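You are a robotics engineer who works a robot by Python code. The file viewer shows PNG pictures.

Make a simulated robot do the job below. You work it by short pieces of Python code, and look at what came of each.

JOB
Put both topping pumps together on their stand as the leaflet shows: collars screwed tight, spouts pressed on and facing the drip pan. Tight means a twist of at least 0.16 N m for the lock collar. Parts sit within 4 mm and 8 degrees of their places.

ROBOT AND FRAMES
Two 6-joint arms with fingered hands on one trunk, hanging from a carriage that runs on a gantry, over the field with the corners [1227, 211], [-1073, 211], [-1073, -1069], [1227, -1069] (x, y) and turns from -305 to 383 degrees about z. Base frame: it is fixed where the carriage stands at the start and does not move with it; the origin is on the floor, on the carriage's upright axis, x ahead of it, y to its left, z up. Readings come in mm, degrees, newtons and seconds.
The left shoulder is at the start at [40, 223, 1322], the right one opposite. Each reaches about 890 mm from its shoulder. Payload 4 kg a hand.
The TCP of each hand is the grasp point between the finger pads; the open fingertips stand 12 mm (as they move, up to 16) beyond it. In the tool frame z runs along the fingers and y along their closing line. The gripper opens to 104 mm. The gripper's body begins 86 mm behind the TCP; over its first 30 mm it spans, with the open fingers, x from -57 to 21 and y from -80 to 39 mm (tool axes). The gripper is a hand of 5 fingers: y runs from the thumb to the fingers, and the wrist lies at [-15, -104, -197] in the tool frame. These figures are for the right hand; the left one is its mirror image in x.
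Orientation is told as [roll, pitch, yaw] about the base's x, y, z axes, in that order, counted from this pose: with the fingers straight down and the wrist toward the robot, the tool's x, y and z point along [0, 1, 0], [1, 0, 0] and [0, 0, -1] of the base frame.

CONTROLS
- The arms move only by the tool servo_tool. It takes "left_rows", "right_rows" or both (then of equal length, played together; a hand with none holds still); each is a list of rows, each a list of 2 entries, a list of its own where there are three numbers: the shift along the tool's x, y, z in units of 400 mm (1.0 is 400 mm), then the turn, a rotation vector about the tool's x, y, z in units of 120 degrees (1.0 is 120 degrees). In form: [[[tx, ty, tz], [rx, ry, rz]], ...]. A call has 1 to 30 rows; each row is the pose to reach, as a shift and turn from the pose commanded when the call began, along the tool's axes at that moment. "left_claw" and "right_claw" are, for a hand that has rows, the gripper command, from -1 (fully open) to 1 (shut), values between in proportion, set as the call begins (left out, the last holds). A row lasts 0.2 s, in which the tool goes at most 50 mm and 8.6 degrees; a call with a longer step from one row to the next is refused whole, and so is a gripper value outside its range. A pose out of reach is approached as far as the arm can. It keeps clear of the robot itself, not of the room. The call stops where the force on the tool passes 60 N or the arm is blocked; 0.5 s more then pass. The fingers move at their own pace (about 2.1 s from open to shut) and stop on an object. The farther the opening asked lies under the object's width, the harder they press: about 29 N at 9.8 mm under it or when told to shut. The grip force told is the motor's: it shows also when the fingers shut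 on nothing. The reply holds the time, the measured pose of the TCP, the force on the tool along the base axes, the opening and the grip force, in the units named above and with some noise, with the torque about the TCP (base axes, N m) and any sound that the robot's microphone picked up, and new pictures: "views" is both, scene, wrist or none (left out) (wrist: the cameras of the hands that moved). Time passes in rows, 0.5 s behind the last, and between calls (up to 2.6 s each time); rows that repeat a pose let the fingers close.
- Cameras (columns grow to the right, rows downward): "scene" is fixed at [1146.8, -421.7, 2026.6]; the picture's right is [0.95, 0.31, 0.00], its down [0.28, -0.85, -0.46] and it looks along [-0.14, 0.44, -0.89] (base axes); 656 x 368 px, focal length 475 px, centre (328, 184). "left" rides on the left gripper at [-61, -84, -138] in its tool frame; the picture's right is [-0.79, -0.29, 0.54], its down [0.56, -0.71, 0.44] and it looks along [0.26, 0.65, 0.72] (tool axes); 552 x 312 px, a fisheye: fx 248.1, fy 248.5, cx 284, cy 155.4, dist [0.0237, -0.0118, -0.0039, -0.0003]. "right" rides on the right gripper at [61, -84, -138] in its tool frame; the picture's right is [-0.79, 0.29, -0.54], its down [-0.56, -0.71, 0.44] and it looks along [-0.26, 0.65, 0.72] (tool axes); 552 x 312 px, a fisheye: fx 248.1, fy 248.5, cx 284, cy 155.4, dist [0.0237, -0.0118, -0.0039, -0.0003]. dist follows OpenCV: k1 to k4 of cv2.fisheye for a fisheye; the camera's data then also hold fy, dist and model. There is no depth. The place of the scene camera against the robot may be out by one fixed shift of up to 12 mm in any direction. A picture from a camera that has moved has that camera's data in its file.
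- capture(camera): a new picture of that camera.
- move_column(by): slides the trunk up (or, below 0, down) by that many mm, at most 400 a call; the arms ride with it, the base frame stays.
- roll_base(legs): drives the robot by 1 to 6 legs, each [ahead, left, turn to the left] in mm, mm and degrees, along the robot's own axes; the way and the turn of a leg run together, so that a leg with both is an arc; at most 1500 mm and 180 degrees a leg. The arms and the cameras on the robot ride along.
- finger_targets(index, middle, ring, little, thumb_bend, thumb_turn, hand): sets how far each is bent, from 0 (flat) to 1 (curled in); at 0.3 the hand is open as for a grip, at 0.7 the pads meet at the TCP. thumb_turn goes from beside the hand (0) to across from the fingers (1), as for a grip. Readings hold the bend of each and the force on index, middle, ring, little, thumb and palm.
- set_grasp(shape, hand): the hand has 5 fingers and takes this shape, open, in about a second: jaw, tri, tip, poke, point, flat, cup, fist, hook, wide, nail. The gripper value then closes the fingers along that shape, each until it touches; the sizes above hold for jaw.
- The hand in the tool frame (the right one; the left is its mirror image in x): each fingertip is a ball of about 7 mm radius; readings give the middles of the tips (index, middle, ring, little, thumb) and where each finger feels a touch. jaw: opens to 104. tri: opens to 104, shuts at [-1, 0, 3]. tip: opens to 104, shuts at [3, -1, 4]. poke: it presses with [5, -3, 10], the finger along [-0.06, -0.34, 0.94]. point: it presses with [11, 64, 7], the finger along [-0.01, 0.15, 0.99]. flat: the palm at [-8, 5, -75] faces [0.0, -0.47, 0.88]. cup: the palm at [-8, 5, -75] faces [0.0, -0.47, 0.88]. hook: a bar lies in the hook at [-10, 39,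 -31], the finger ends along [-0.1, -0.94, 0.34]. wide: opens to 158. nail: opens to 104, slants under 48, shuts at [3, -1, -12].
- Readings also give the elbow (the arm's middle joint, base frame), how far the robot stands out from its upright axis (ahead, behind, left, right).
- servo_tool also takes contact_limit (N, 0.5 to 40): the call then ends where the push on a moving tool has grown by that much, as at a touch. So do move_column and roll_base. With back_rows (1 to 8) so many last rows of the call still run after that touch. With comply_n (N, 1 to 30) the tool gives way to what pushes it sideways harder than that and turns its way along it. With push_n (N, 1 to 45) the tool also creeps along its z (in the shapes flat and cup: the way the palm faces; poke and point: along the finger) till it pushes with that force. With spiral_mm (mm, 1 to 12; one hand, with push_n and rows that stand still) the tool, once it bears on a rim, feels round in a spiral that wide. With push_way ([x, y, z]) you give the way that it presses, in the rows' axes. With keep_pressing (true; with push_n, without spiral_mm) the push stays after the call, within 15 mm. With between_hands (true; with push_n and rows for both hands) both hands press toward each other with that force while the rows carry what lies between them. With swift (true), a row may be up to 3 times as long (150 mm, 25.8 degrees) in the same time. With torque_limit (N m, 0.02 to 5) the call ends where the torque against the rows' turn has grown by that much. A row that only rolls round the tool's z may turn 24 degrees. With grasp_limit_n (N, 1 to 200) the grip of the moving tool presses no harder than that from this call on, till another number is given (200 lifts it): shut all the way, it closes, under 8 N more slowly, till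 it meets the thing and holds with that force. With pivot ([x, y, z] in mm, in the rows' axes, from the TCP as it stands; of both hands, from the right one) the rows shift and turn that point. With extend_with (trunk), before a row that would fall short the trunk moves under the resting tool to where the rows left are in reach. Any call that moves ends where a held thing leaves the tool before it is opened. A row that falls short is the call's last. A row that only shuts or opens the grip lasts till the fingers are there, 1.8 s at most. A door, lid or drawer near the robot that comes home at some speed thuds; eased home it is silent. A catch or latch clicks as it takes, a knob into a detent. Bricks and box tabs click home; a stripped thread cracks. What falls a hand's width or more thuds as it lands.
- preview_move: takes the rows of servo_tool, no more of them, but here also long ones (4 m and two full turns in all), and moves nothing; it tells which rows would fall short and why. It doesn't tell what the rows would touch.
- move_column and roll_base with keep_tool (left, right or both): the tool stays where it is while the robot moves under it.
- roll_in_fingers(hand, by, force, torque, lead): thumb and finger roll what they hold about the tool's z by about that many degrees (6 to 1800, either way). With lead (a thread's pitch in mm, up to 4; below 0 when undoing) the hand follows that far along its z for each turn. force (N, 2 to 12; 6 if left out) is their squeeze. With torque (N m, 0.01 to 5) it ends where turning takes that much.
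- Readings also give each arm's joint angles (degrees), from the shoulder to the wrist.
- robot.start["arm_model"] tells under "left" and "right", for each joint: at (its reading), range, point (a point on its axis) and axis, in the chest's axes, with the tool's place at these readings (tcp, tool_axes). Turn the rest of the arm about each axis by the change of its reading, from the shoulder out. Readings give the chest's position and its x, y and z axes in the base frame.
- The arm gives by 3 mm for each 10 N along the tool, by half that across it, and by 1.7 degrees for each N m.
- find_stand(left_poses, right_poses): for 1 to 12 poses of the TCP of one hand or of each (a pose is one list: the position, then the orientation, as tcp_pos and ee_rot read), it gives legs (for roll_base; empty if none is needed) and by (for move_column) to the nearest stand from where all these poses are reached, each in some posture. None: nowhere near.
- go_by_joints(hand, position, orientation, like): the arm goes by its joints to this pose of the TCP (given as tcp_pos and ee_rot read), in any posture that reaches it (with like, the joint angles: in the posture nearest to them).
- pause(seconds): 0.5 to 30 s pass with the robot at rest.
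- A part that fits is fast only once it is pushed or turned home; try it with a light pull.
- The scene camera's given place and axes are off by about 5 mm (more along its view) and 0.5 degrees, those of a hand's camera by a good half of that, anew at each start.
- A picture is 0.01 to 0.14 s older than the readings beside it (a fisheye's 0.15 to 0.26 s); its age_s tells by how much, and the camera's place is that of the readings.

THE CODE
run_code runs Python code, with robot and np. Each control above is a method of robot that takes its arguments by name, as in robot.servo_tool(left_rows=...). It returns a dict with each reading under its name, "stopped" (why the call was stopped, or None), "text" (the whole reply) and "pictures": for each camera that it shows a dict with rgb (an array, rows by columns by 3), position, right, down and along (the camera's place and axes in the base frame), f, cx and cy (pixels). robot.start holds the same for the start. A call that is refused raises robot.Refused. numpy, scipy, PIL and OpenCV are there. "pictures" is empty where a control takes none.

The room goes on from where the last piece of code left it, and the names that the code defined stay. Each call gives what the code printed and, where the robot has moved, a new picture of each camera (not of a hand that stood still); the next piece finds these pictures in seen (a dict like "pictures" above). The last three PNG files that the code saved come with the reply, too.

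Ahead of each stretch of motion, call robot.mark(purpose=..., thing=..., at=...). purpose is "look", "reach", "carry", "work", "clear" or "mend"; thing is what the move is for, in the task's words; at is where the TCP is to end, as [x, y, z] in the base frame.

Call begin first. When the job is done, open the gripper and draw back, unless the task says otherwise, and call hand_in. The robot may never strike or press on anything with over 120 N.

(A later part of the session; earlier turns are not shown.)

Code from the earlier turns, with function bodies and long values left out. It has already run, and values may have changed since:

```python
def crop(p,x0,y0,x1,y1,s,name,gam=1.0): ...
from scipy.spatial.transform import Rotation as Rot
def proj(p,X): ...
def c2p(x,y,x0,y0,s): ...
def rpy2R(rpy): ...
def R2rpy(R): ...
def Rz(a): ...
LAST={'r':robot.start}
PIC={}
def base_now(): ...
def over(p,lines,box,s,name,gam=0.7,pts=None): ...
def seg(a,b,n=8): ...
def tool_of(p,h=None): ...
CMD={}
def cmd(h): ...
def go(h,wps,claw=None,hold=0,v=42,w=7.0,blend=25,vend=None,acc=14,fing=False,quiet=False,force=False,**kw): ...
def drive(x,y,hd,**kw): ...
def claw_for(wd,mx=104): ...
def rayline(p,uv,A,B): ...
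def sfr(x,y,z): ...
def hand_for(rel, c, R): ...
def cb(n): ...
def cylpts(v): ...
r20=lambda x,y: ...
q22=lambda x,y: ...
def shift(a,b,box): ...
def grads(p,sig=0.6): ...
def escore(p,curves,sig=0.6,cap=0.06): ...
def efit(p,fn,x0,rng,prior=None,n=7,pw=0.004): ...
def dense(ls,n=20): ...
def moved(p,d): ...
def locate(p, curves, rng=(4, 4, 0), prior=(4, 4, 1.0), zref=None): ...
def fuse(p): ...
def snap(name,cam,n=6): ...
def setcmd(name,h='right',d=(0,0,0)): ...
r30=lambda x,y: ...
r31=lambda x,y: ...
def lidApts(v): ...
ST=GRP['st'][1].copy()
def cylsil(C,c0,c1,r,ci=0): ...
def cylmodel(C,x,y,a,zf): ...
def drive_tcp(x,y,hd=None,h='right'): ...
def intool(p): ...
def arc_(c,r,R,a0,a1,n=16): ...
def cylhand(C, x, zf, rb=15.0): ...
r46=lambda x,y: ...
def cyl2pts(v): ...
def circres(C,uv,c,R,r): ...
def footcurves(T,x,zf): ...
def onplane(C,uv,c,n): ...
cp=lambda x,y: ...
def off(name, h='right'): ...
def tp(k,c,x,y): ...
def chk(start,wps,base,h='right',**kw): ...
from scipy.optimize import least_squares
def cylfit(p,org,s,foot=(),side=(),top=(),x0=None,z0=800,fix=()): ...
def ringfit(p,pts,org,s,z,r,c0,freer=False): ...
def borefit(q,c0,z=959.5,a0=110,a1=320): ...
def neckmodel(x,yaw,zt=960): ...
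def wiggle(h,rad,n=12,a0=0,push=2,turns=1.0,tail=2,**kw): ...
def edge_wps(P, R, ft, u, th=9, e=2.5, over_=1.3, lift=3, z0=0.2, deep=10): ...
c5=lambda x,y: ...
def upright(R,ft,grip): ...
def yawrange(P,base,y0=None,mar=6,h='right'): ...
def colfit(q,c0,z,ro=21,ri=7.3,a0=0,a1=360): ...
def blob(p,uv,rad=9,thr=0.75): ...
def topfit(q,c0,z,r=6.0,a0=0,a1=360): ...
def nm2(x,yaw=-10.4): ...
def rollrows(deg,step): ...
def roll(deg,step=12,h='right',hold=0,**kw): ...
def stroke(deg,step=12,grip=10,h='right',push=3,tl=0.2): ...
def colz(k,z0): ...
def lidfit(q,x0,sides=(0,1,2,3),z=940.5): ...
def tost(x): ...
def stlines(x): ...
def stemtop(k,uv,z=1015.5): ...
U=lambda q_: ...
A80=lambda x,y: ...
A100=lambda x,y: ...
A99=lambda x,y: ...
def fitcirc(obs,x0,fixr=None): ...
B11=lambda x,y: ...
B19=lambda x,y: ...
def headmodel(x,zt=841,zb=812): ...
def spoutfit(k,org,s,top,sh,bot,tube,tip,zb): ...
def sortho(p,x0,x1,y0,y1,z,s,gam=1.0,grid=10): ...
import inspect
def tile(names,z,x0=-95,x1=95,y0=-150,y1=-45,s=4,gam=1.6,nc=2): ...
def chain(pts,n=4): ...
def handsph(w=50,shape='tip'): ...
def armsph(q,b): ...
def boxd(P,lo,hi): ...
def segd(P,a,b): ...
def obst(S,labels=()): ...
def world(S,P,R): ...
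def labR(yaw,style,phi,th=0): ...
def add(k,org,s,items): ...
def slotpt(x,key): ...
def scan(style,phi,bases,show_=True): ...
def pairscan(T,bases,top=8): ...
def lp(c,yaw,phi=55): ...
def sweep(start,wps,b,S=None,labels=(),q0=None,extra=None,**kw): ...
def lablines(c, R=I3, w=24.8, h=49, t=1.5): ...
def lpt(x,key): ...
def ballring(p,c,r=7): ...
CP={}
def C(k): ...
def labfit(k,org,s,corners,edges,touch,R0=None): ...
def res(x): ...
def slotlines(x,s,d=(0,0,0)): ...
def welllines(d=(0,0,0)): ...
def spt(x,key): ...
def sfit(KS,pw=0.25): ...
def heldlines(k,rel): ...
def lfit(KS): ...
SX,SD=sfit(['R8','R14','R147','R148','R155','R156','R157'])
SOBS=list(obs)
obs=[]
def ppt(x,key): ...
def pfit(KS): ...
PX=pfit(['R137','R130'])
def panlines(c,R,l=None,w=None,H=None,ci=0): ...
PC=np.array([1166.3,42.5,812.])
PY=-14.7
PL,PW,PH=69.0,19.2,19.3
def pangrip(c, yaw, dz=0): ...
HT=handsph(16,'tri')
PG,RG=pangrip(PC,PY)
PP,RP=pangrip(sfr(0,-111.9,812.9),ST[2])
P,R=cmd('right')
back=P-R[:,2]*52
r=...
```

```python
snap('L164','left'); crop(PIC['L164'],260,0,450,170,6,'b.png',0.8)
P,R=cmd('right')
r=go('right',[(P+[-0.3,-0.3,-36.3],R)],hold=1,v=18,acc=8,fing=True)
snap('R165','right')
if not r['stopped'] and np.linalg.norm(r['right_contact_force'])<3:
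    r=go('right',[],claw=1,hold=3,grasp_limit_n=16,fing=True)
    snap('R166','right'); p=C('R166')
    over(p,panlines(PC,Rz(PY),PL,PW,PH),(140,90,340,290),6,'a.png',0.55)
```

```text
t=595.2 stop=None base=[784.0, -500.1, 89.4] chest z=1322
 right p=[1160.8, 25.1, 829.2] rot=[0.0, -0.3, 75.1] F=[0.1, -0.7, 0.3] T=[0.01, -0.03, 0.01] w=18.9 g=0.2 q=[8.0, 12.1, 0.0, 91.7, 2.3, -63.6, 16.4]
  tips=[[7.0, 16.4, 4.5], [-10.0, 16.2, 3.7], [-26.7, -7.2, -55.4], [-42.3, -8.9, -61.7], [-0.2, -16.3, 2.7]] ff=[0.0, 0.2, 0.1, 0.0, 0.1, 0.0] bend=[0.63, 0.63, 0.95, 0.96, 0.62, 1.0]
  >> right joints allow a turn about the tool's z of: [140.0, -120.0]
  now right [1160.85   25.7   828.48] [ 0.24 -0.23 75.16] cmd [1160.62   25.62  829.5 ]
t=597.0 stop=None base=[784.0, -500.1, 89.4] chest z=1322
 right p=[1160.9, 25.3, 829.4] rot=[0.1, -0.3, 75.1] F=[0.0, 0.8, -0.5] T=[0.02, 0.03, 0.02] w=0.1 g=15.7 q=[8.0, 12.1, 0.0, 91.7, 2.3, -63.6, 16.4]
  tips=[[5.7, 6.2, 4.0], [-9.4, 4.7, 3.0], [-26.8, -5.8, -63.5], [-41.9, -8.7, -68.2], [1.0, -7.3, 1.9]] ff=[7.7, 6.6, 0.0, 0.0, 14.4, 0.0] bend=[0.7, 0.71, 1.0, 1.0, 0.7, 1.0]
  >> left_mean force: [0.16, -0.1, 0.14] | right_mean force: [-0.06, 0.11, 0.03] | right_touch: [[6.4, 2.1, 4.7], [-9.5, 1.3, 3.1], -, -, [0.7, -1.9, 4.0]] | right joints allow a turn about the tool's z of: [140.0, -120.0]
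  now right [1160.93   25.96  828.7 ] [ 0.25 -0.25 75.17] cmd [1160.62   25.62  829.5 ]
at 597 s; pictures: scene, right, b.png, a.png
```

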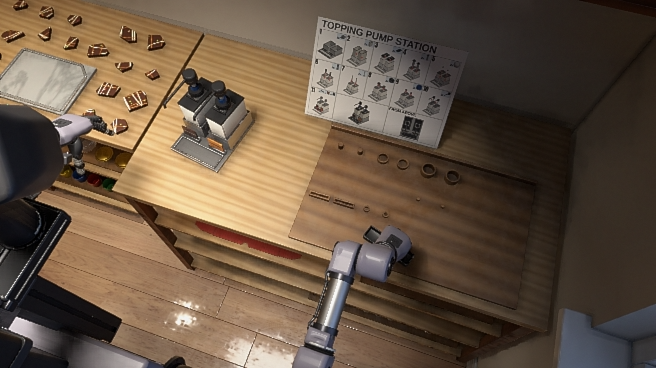

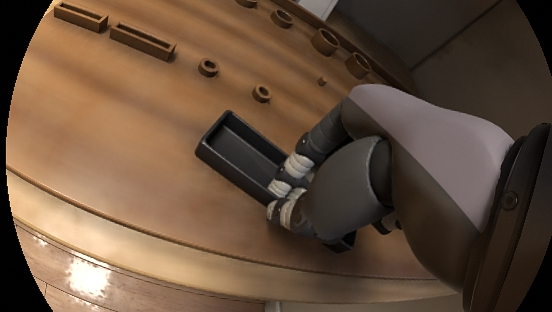

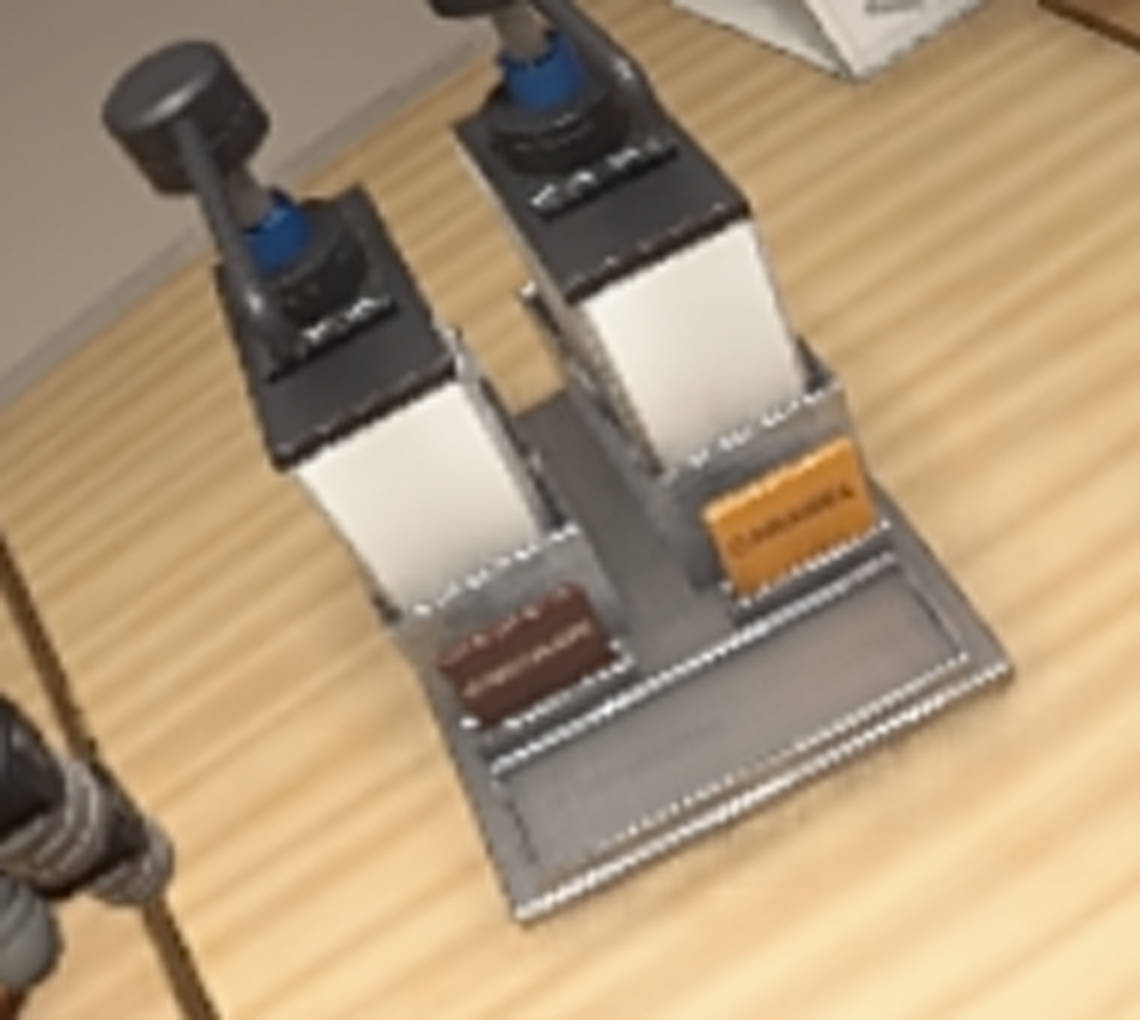

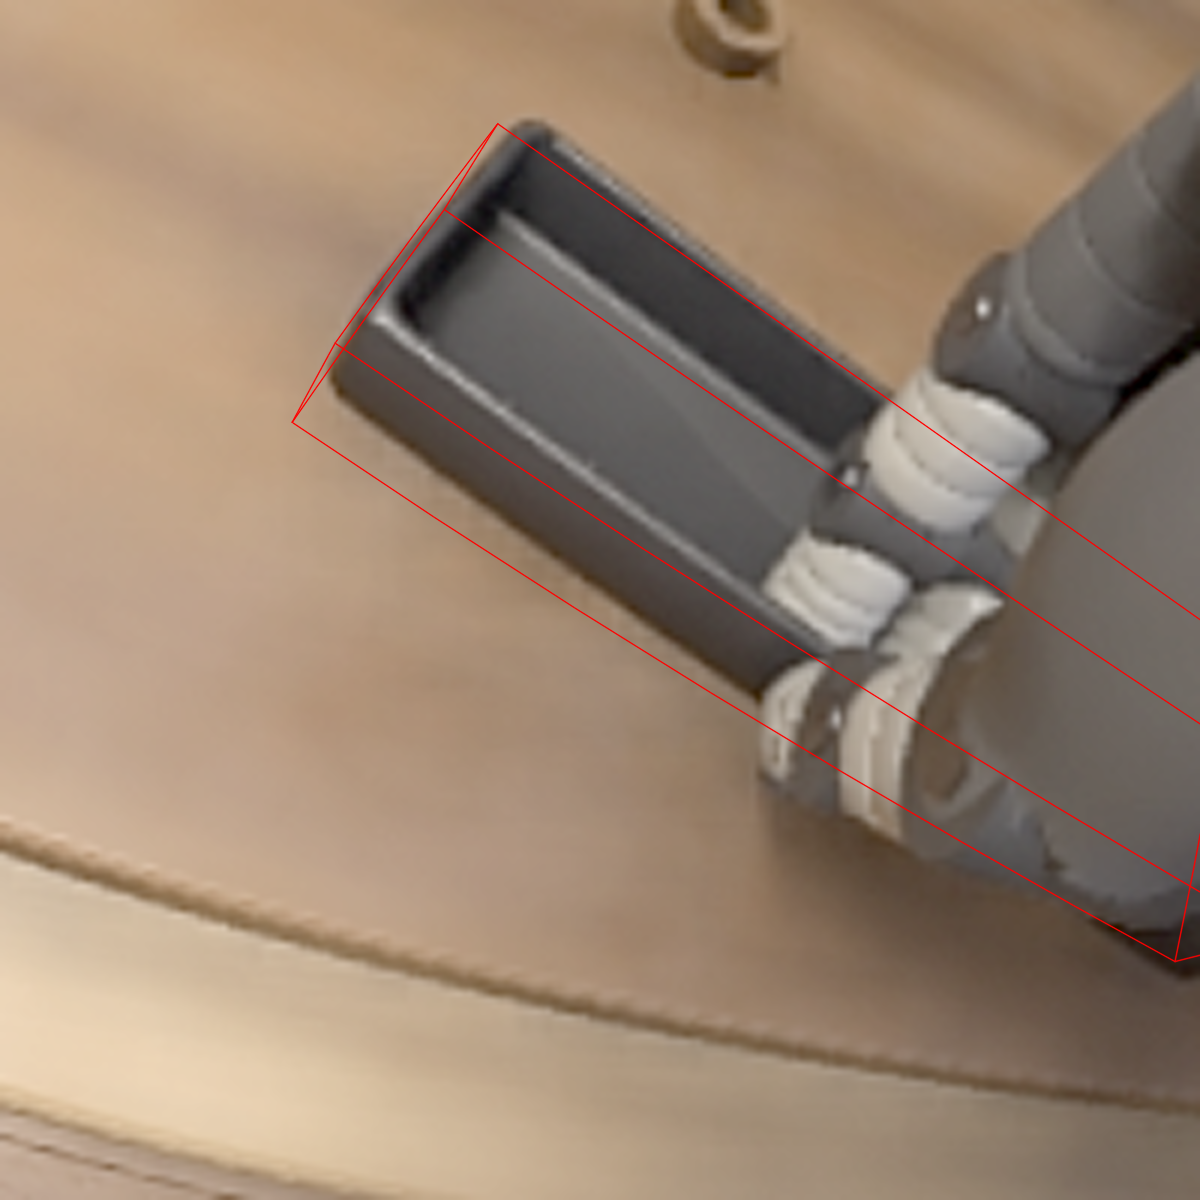

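```python
robot.mark(purpose='carry',thing='drip pan',at=[float(v) for v in PP])
P,R=cmd('right')
r=go('right',[(P+[0,0,36],R)],hold=2,v=14,acc=6,fing=True)
snap('R167','right'); p=C('R167')
crop(p,185,100,305,220,10,'a.png',0.45); crop(p,300,210,380,270,12,'b.png',0.4)
```

```text
t=598.5 stop=None base=[784.0, -500.1, 89.4] chest z=1322
 right p=[1161.2, 26.0, 864.1] rot=[0.0, -0.3, 75.1] F=[-0.2, -0.5, -0.7] T=[0.0, -0.01, -0.07] w=0.1 g=15.6 q=[8.9, 13.1, 0.0, 97.1, 3.2, -70.0, 16.6]
  tips=[[5.7, 6.2, 4.0], [-9.4, 4.7, 3.0], [-27.0, -4.5, -65.9], [-42.9, -7.8, -69.8], [1.0, -7.3, 1.9]] ff=[7.7, 6.5, 0.1, 0.0, 14.2, 0.0] bend=[0.7, 0.71, 1.0, 1.0, 0.7, 1.0]
  >> left_mean force: [-0.18, 0.04, -0.22] | right_mean force: [-0.02, 0.36, -0.07] | right_touch: [[5.4, 1.6, 3.6], [-9.7, 0.1, 2.9], -, -, [0.0, -2.0, 3.6]] | right joints allow a turn about the tool's z of: [160.0, -140.0]
  now right [1159.84   26.1   864.13] [ 0.21 -0.18 75.11] cmd [1160.62   25.62  865.5 ]
at 599 s; pictures: scene, right, a.png, b.png
```

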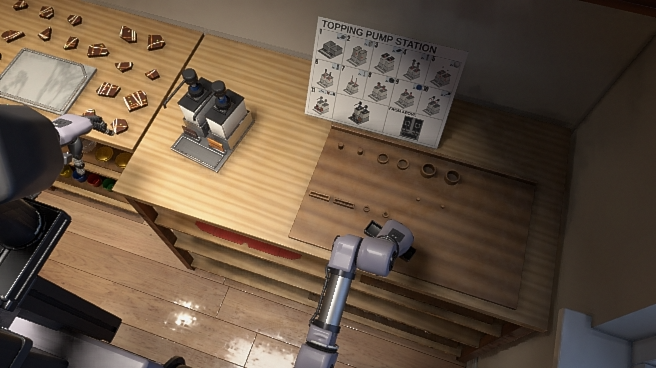

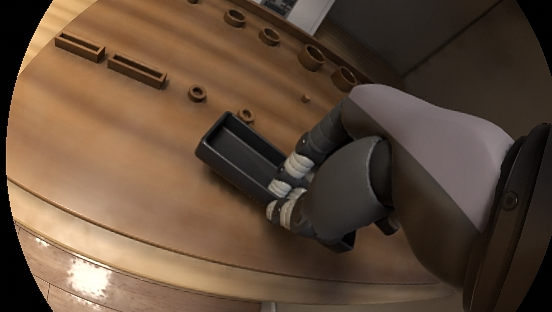

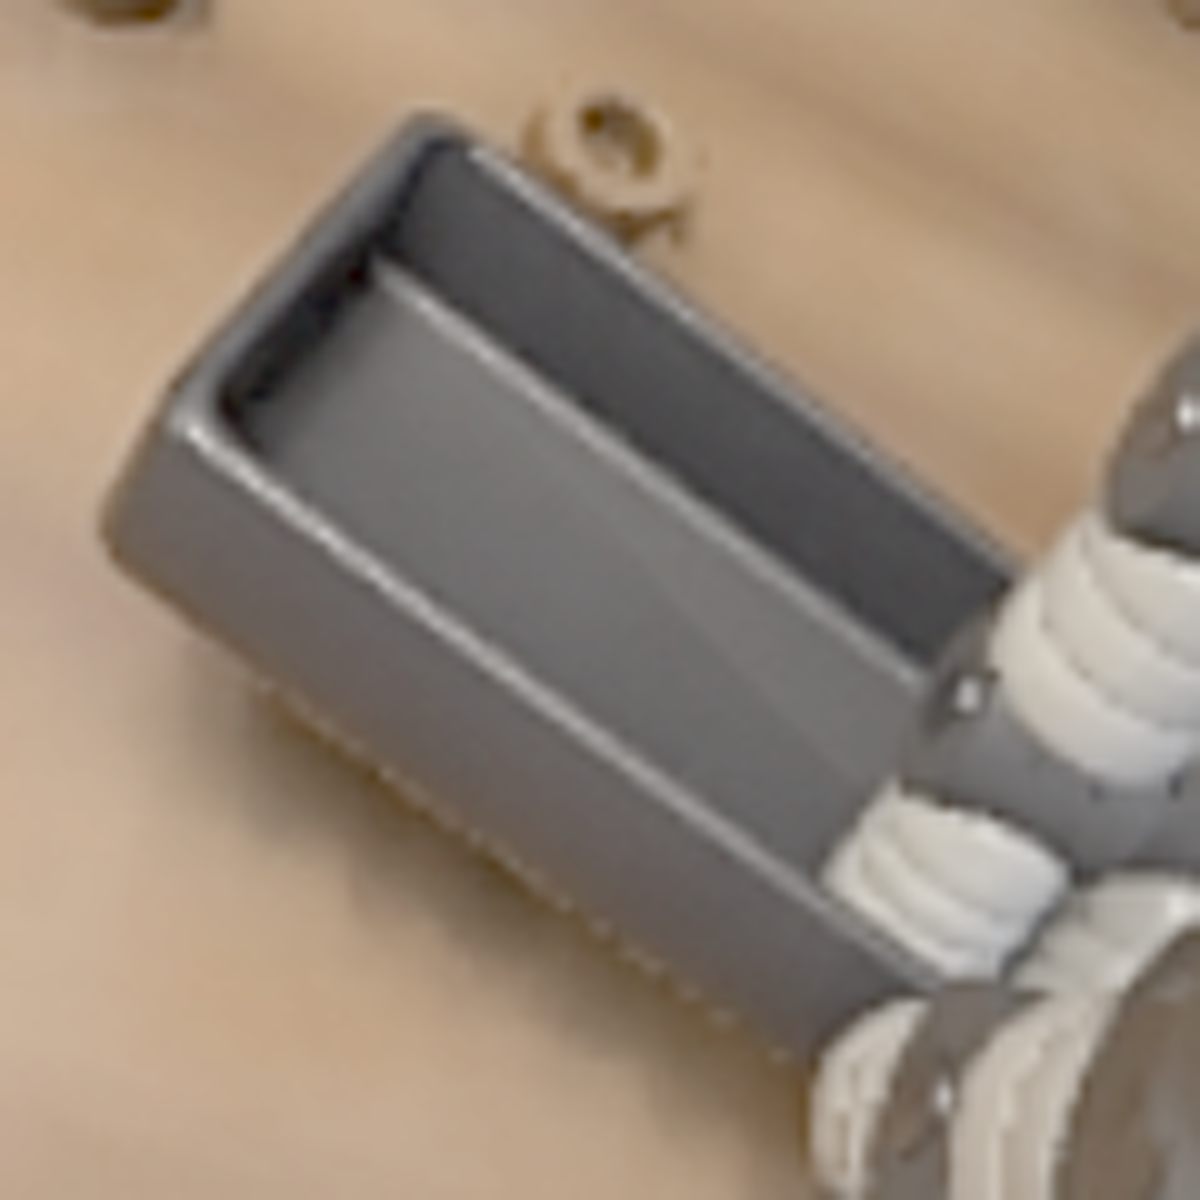

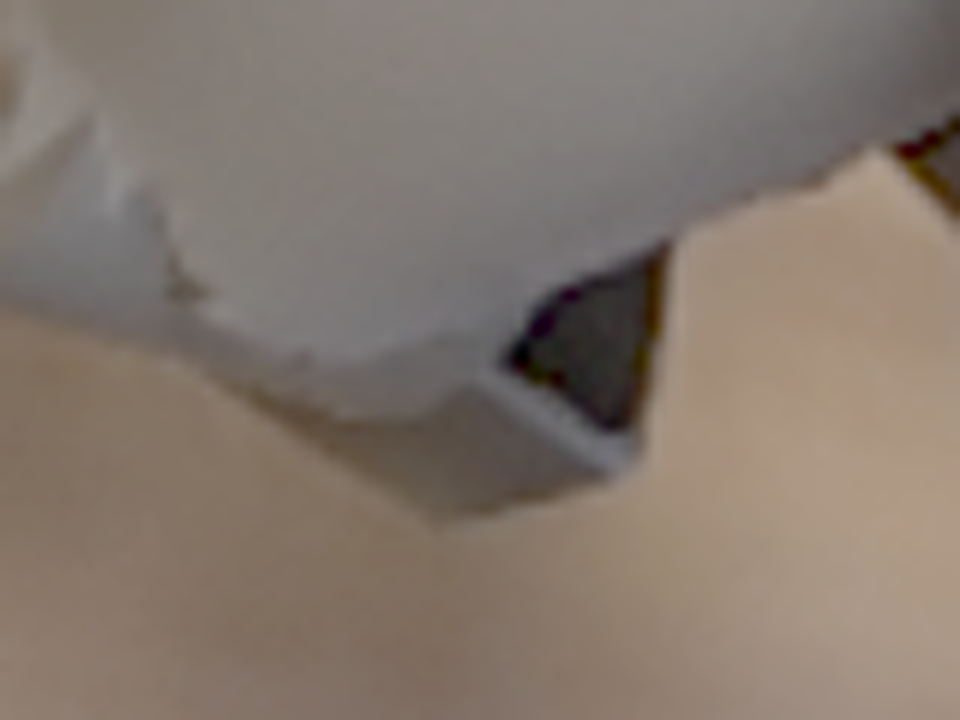

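```python
q_=C('R165'); crop(q_,180,100,300,220,10,'a.png',0.45); crop(q_,300,210,380,270,12,'b.png',0.4)
```

```text
at 599 s; pictures: a.png, b.png
```

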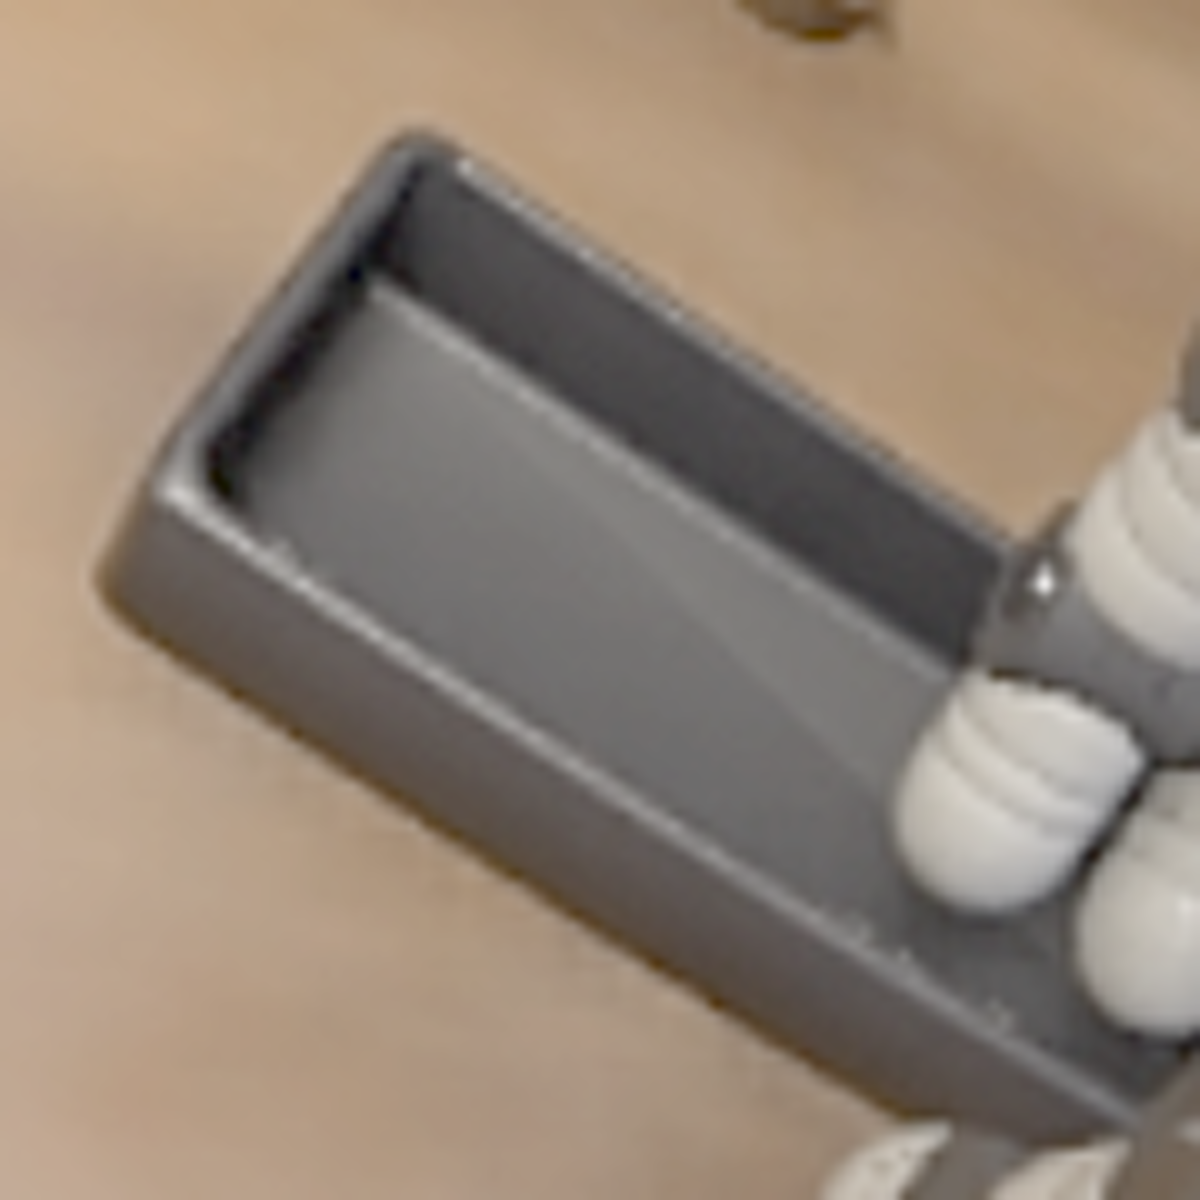

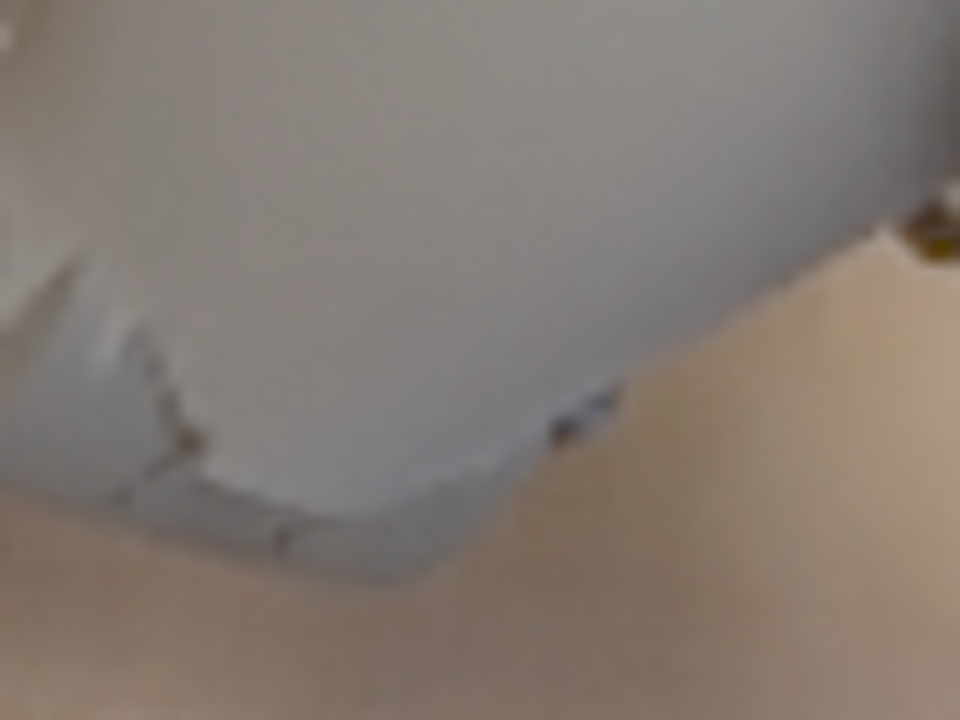

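```python
def feats(x):
    l,w,H,t,fl,e1,e2=x
    Lx=lambda y,z:(np.array([-l,y,z]),np.array([l,y,z])); Ly=lambda a,z:(np.array([a,-w,z]),np.array([a,w,z]))
    return dict(L1=Lx(w-0.3,H-0.3),L2=Lx(w-t,fl),L3=Lx(-w+e1,H-0.3),L4=Lx(-w+0.3,0.3),L5=Ly(-l+0.3,H-0.3),L6=Ly(l-0.3,H-0.3),
      P1=np.array([-l+t,w-t,fl]),P2=np.array([-l+e2,-w+e2,H-0.3]),P3=np.array([-l+0.5,-w+0.5,0.4]),P4=np.array([l-0.5,-w+0.5,0.4]),P5=np.array([l-0.5,-w+0.5,H-0.4]))
def U_(org,s,d): return [(k,c2p(u[0],u[1],org[0],org[1],s)) for k,us in d.items() for u in us]
O165=U_((180,100),10,dict(L1=[(520,187),(1010,543)],L2=[(420,303),(940,672)],L3=[(240,540),(1000,1043)],L4=[(160,655),(880,1110)],L5=[(370,172),(200,405)],P1=[(370,282)],P2=[(170,492)],P3=[(92,590)]))
O167=U_((185,100),10,dict(L1=[(520,176),(1015,568)],L2=[(420,280),(910,668)],L3=[(250,482),(800,885)],L4=[(170,610),(780,1052)],L5=[(370,160),(200,355)],P1=[(372,258)],P2=[(187,427)],P3=[(100,540)]))+U_((300,210),12,dict(L4=[(260,410),(420,512)],L6=[(678,260),(648,440)],P4=[(440,530)],P5=[(635,475)]))
def fres(Ct,O,F,c,R):
    o=[]
    for k,uv in O:
        if k[0]=='L': o.append(1.5*rayline(Ct,uv,c+R@F[k][0],c+R@F[k][1]))
        else: o+=list(0.7*(proj(Ct,c+R@F[k])[0]-uv))
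    return o
Ct=intool(PIC['R167']); P5,R5=tool_of(PIC['R165']); c0=R5.T@(PC-P5); R0=R5.T@Rz(PY); D0=np.array([69,19.2,19.3,2.5,2,0.6,1.2])
def rp(x): return c0+R0@x[:3],R0@Rot.from_rotvec(np.radians(x[3:6])).as_matrix()
def res(x):
    F=feats(x[:7]); return fres(Ct,O165,F,*rp(x[7:13]))+fres(Ct,O167,F,*rp(x[13:19]))+list((x[:7]-D0)*[0.6,0.6,0.3,0.5,0.4,0.6,0.6])+list(x[7:13]*[0.15,0.15,0.3,1.5,1.5,0.3])
s_=least_squares(res,np.r_[D0,np.zeros(12)]); x=s_.x; print(np.round(x[:7],2),np.round(x[7:13],2),np.round(x[13:],2),np.sqrt(np.mean(s_.fun**2)))
print('sd',np.round(np.sqrt(np.diag(np.linalg.inv(s_.jac.T@s_.jac)))[13:]*0.3,2))
PD=x[:7].copy(); RELP=rp(x[13:19]); PL,PW,PH=PD[:3]
for t in ([5.4,1.6,3.6],[-9.7,0.1,2.9],[0,-2,3.6]): print(RELP[1].T@(np.array(t)-RELP[0]))
over(Ct,panlines(RELP[0],RELP[1],PL,PW,PH),(180,100,370,270),6,'a.png',0.45)
```

```text
[69.79 19.13 17.47  3.51  3.92  0.72  1.59] [ 0.22 -1.76  1.43  0.17  0.09 -0.19] [ 1.85 -0.57  1.42 -2.72  0.07 -3.55] 0.43956128242047743
sd [0.37 0.62 0.89 0.49 0.5  0.33]
[ -7.22 -16.74  11.06]
[  7.95 -17.39  11.69]
[ -1.62 -20.02  10.87]
at 599 s; pictures: a.png
```

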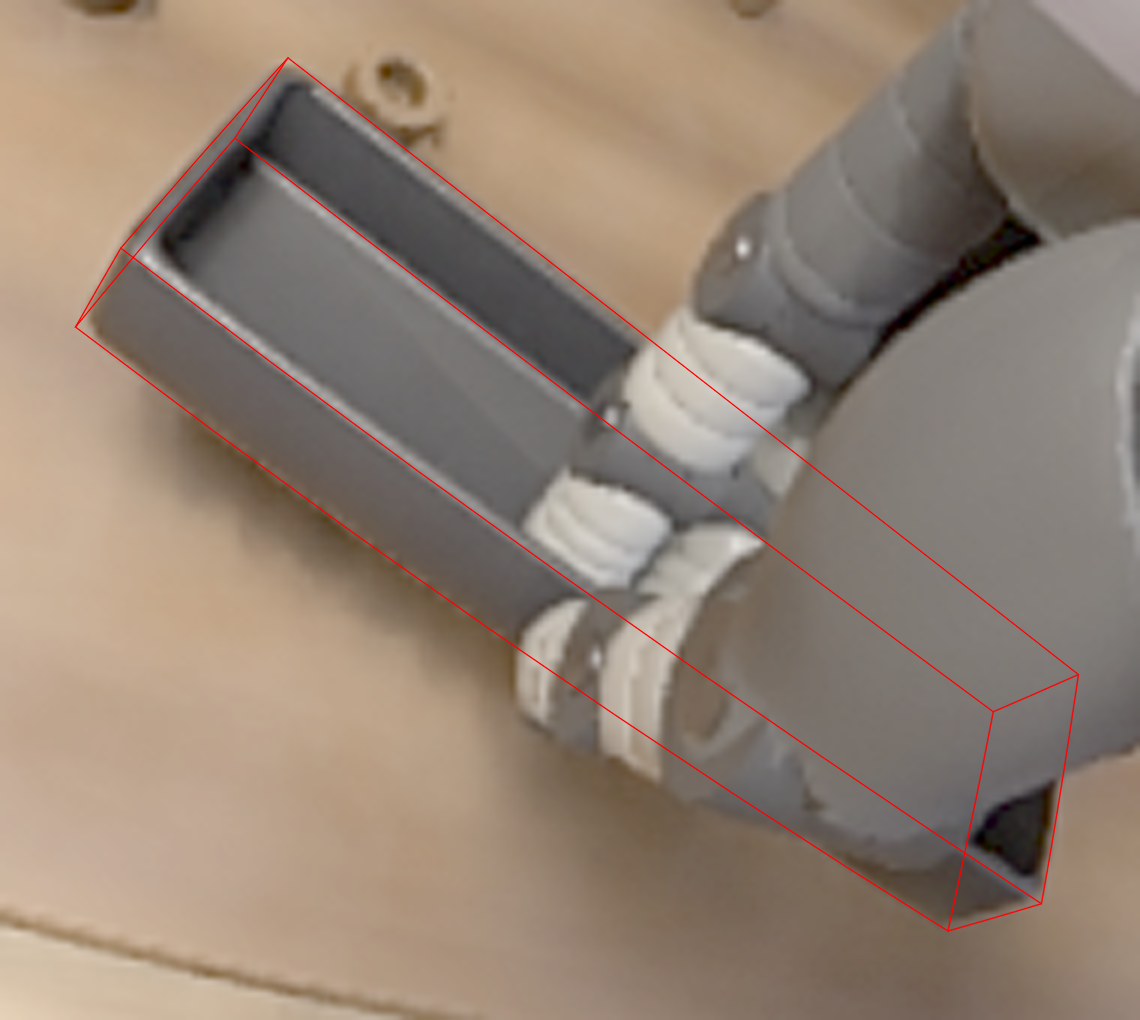

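```python
obs=list(SOBS)
RC=sfr(0,SX[15],SX[6]); PP,RP=hand_for(RELP,RC,Rz(ST[2])); print(PP,R2rpy(RP))
t=PP+Rz(ST[2])@[8,-36,0]; r=drive_tcp(t[0],t[1],90)
snap('R168','right'); p=C('R168'); print(tost(LAST['r']['right_tcp_pos']),off('R168'))
def rimlines(x,d=(0,0,0)):
    L=[]
    for k,ci in(('ri',0),('ro',1)):
        c=[sfr(*(spt(x,(s,0,f,k))+np.array(d))) for s,f in((-1,-1),(1,-1),(1,1),(-1,1))]; L+=[(seg(c[i],c[(i+1)%4]),ci) for i in range(4)]
    return L
box=(170,10,370,210)
crop(p,*box,6,'a.png',0.9)
over(p,rimlines(SX)+slotlines(SX,-1),box,6,'b.png',0.9)
```

```text
[553.14 130.43 827.47] [ 2.72  0.08 -6.29]
t=602.0 stop=None base=[187.6, -435.4, 89.8] chest z=1323
 right p=[561.5, 94.1, 863.9] rot=[0.2, -0.1, 75.2] F=[-0.4, 0.5, -0.7] T=[0.03, 0.02, 0.0] w=0.1 g=16.1 q=[8.9, 13.2, 0.0, 97.1, 3.3, -70.0, 16.6]
  >> right_touch: [[6.1, 2.5, 2.7], [-9.6, 0.7, 3.4], -, -, [-0.4, -2.1, 2.8]]
[  12.72 -164.5     0.  ] [0.08 0.24 0.57]
at 602 s; pictures: scene, right, left, a.png, b.png
```

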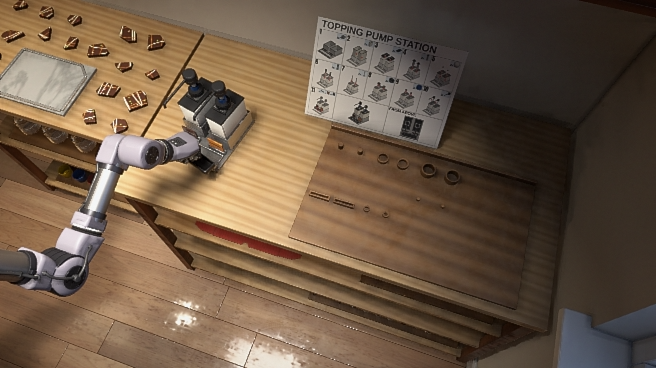

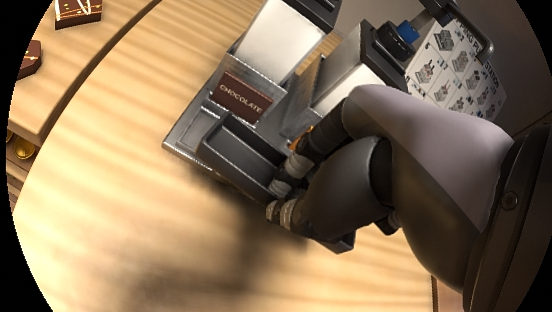

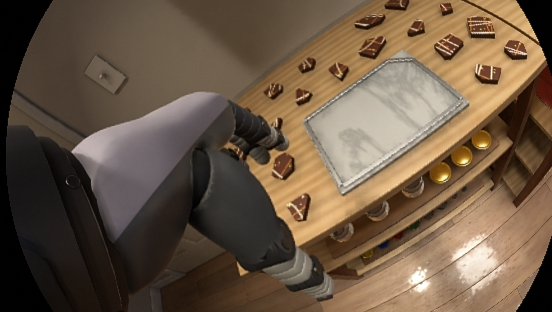

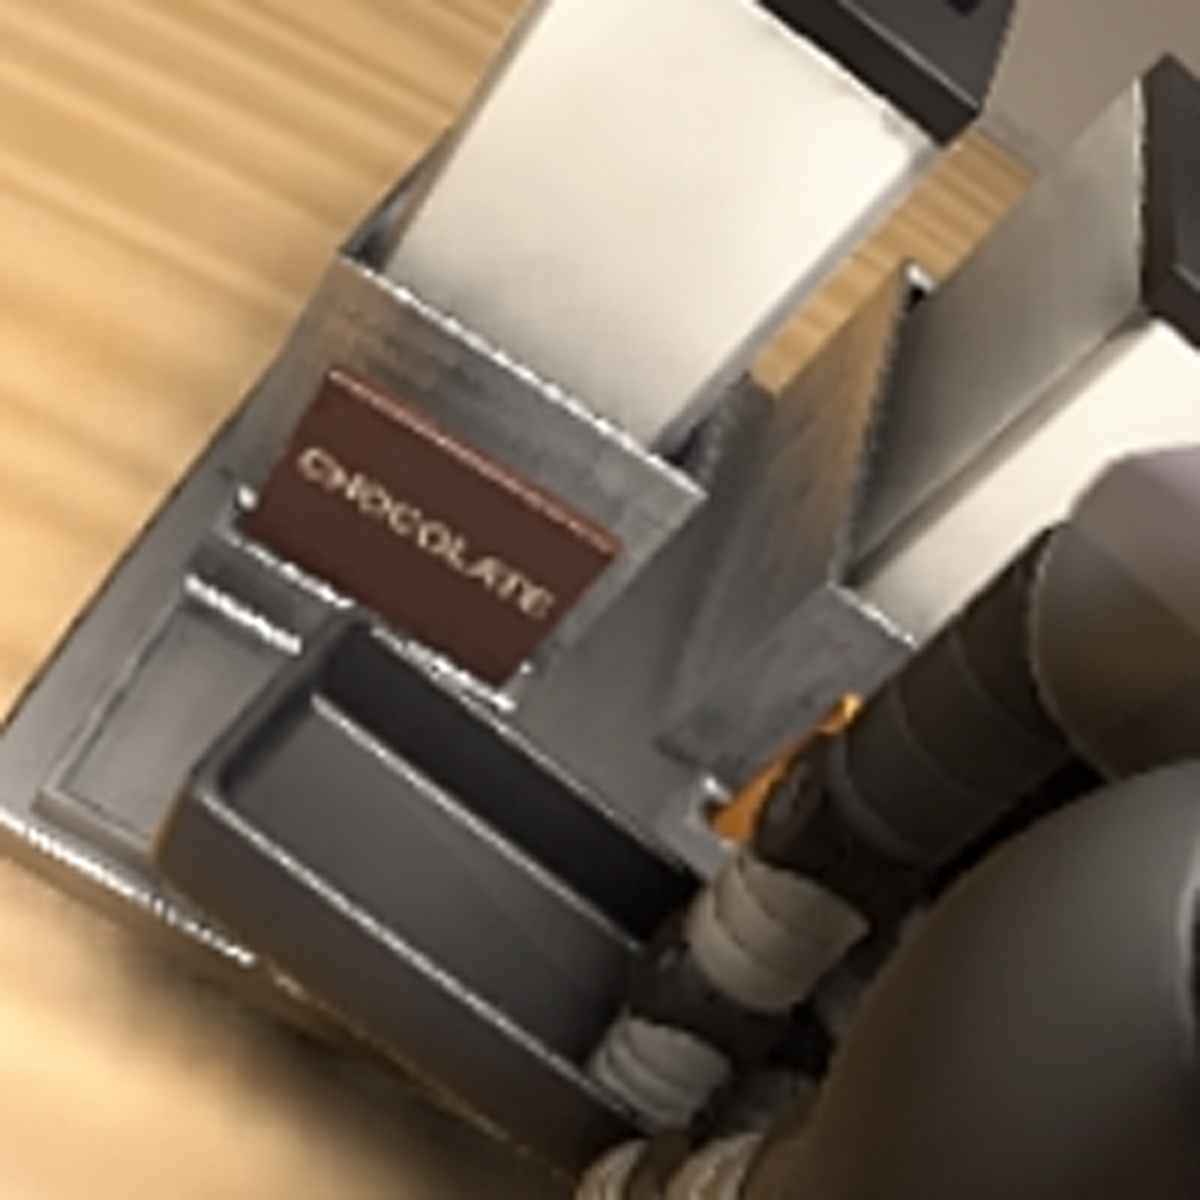

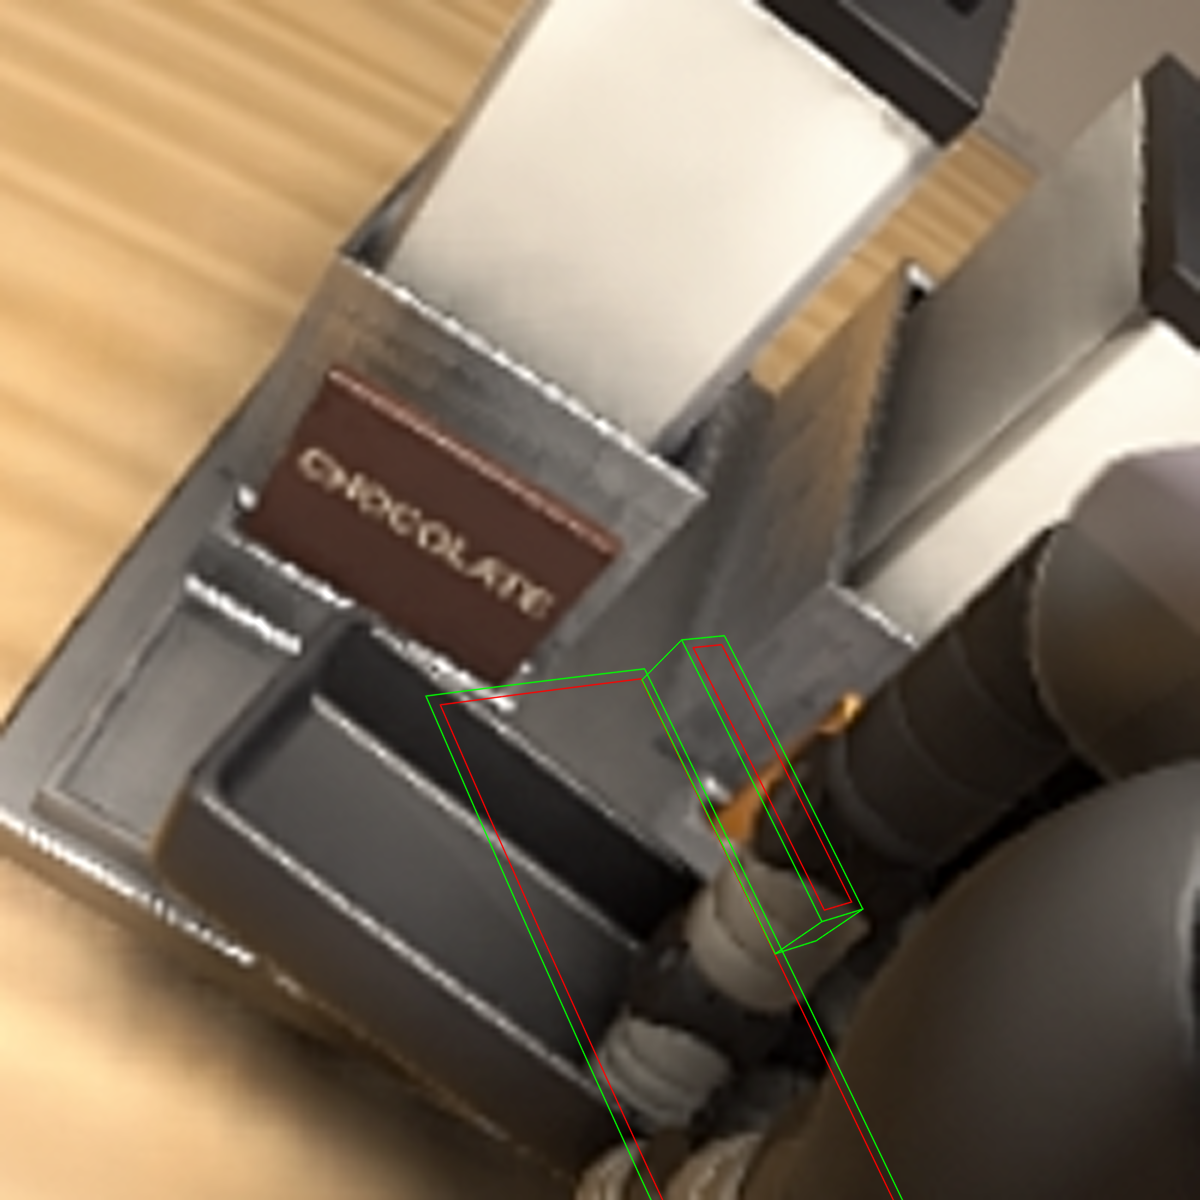

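```python
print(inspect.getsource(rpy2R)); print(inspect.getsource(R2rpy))
R0P=R0.copy(); c0P=c0.copy()
R0=np.array([[0,1,0],[1,0,0],[0,0,-1.]])
def rp(x): return c0P+R0P@x[:3],R0P@Rot.from_rotvec(np.radians(x[3:6])).as_matrix()
import types
fn=[f for f in globals().values() if isinstance(f,types.FunctionType) and f.__globals__ is globals()]
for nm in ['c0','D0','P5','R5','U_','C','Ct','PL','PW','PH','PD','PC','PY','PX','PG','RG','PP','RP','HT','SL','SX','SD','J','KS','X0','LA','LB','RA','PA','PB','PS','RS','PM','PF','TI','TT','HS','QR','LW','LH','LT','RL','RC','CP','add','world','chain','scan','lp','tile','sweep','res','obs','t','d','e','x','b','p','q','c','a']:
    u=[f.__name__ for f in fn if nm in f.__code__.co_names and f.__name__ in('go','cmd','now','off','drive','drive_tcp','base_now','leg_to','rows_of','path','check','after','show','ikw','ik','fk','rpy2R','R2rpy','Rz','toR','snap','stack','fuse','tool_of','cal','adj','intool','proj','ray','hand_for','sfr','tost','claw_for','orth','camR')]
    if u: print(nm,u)
CMD.clear(); CP.pop('R168',None); snap('R168','right'); p=C('R168'); print(R2rpy(tool_of(PIC['R168'])[1]),R2rpy(RP),off('R168'))
over(p,rimlines(SX)+slotlines(SX,-1),box,6,'b.png',0.9)
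```

```text
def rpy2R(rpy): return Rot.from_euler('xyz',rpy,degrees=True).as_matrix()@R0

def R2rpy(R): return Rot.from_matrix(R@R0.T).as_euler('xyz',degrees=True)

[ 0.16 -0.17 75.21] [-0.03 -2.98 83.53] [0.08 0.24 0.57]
at 602 s; pictures: b.png
```

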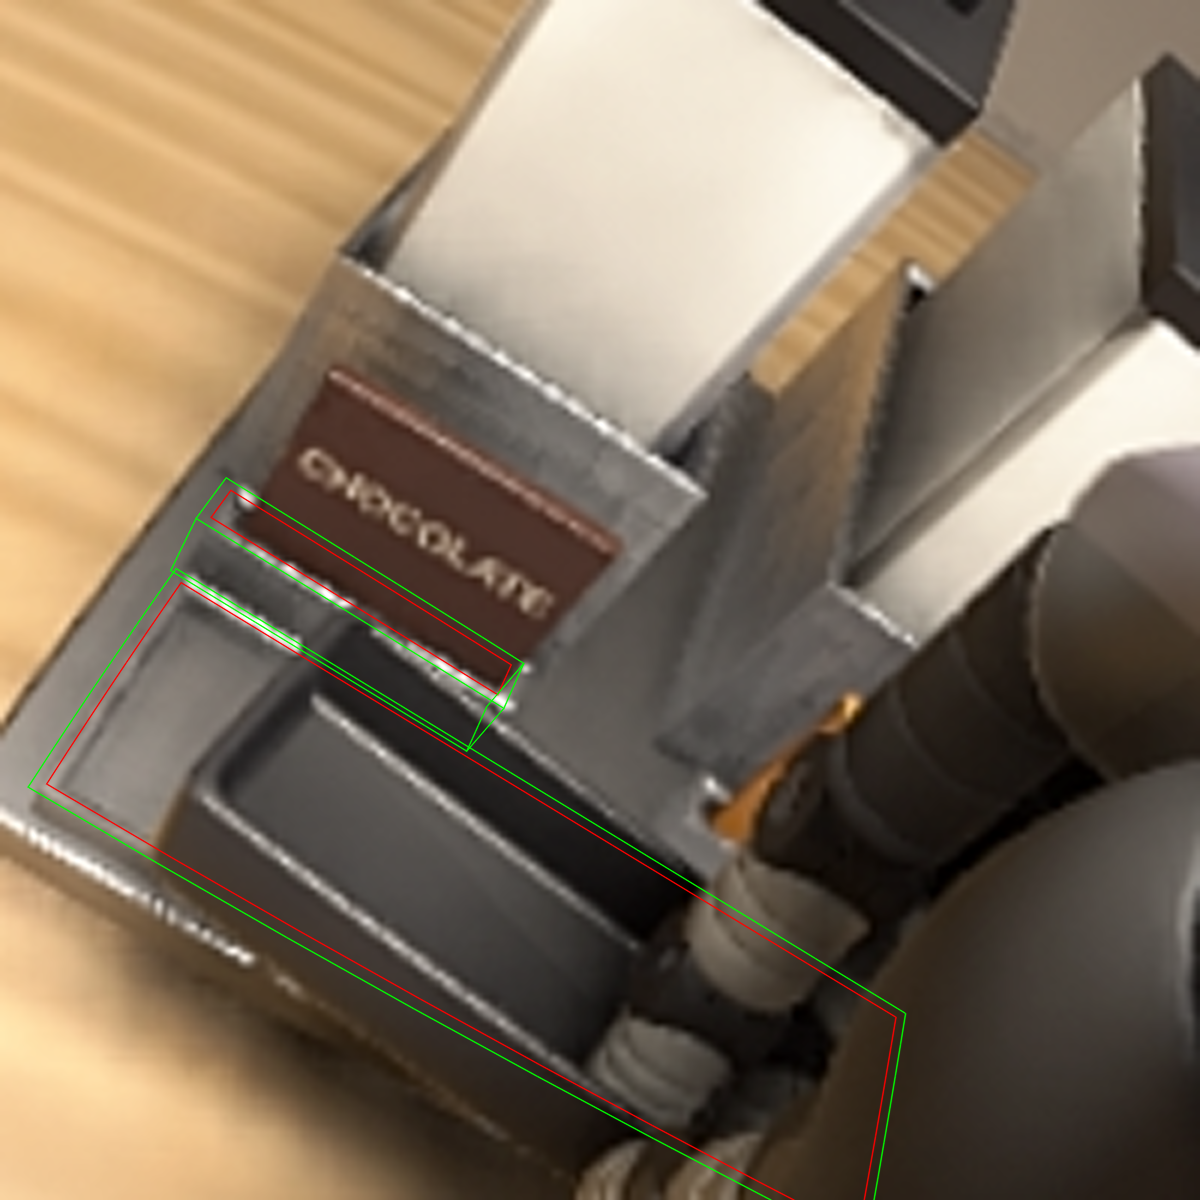

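```python
add('R168',(170,10),6,[((340,258),(-1,-1,-1,'wt')),((706,497),(-1,1,-1,'wt')),((835,590),(1,-1,-1,'wt')),((910,262),(1,-1,1,'wt')),((658,745),(1,-1,-1,'wb')),((513,712),(-1,1,-1,'ot')),((533,666),(-1,1,1,'ot')),((240,484),(-1,-1,1,'ot')),((188,575),(-1,0,1,'ro')),((42,790),(-1,0,-1,'ro')),((32,808),(-1,0,-1,'rb'))])
SX,SD=sfit(['R8','R14','R147','R148','R155','R156','R157','R168'])
d=SD['R168']; RC=sfr(d[0],SX[15]+d[1],SX[6]+d[2]); PP,RP=hand_for(RELP,RC,Rz(ST[2]+0.5*d[3])); PP=PP+off('R168'); print(PP,R2rpy(RP))
wps=[(PP+[0,0,20]+Rz(ST[2])@[0,-5,0],RP),(PP+[0,0,10],RP)]
sweep(cmd('right'),wps,base_now(),handsph(3,'tri'),labels=[-46,46])
r=go('right',wps,hold=2,v=20,acc=9,blend=6,fing=True)
snap('R169','right'); p=C('R169'); Pt,Rt=tool_of(PIC['R169']); print(off('R169'))
box=(160,0,390,280)
crop(p,160,10,360,210,6,'a.png',0.8)
over(p,rimlines(SX,d[:3])+panlines(Pt+Rt@RELP[0],Rt@RELP[1],PL,PW,PH,3),box,5,'b.png',0.7)
```

```text
[  46.08  -77.82   26.93    3.67    1.82  826.66  812.98    3.31   33.89   59.11  865.81   84.   -139.15   71.67   21.9  -111.96  819.59    1.95] rms 0.48
R8 shift [-0.31  0.06  0.58  0.03] slot y,z [-77.76 827.23] sd [0.13 0.17 0.64]
R14 shift [-0.34  0.44 -0.25 -0.01] slot y,z [-77.38 826.41] sd [0.74 0.22 1.41]
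R147 shift [ 2.8  -0.41  0.87  0.14] slot y,z [-78.23 827.52] sd [0.28 0.63 0.33]
R148 shift [-0.28 -1.16  0.11 -0.12] slot y,z [-78.98 826.76] sd [0.17 0.52 0.25]
R155 shift [ 1.66 -0.1  -0.67  0.16] slot y,z [-77.91 825.99] sd [0.54 0.62 0.35]
R156 shift [-0.91  0.21  0.21  0.03] slot y,z [-77.61 826.87] sd [0.41 0.53 0.29]
R157 shift [-0.49  0.29 -0.37 -0.07] slot y,z [-77.53 826.29] sd [0.42 0.54 0.3 ]
R168 shift [ 2.22  0.57 -0.44 -0.34] slot y,z [-77.25 826.21] sd [0.21 0.62 0.62]
[555.45 130.84 827.68] [-0.03 -2.98 83.37]
rows 4 err 0.0 mar 35 step 5 9..13 12..13 87..97 3..8 -70..-60 6..17 {'index-plate': 6, 'middle-plate': 6, 'palm-spout': 33, 'thumb-plate': 7, 'middle-lab46': 19, 'index-table': 27, 'index-lab-46': 19, 'thumb-table': 28, 'middle-table': 27, 'middle-lab-46': 30, 'curled-lab46': 22, 'index-jar': 34, 'index-lab46': 33, 'middle-jar': 33, 'curled-plate': 34}
t=603.5 stop=None base=[187.1, -435.4, 89.8] chest z=1323
 right p=[554.4, 131.5, 838.7] rot=[0.1, -2.9, 83.1] F=[0.2, -0.1, -0.9] T=[-0.06, -0.02, 0.01] w=0.2 g=16.5 q=[13.1, 12.3, 0.0, 86.8, 7.8, -60.3, 6.8]
  tips=[[5.7, 6.2, 4.0], [-9.4, 4.7, 3.0], [-27.1, -4.1, -65.3], [-42.9, -7.0, -70.4], [1.2, -7.6, 1.7]] ff=[8.9, 6.1, 0.0, 0.0, 15.0, 0.0] bend=[0.7, 0.71, 1.0, 1.0, 0.7, 1.0]
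  >> left_mean force: [0.22, -0.58, 0.17] | right_mean force: [0.15, 0.43, -0.23] | right_touch: [[6.8, 0.7, 2.7], [-10.1, -0.4, 2.6], -, -, [0.4, -2.1, 3.7]] | right joints allow a turn about the tool's z of: [130.0, -100.0]
  now right [554.52 131.17 837.74] [ 0.19 -2.91 83.11] cmd [555.45 130.84 837.68]
[ 1.   -0.5  -0.54]
at 604 s; pictures: scene, right, a.png, b.png
```

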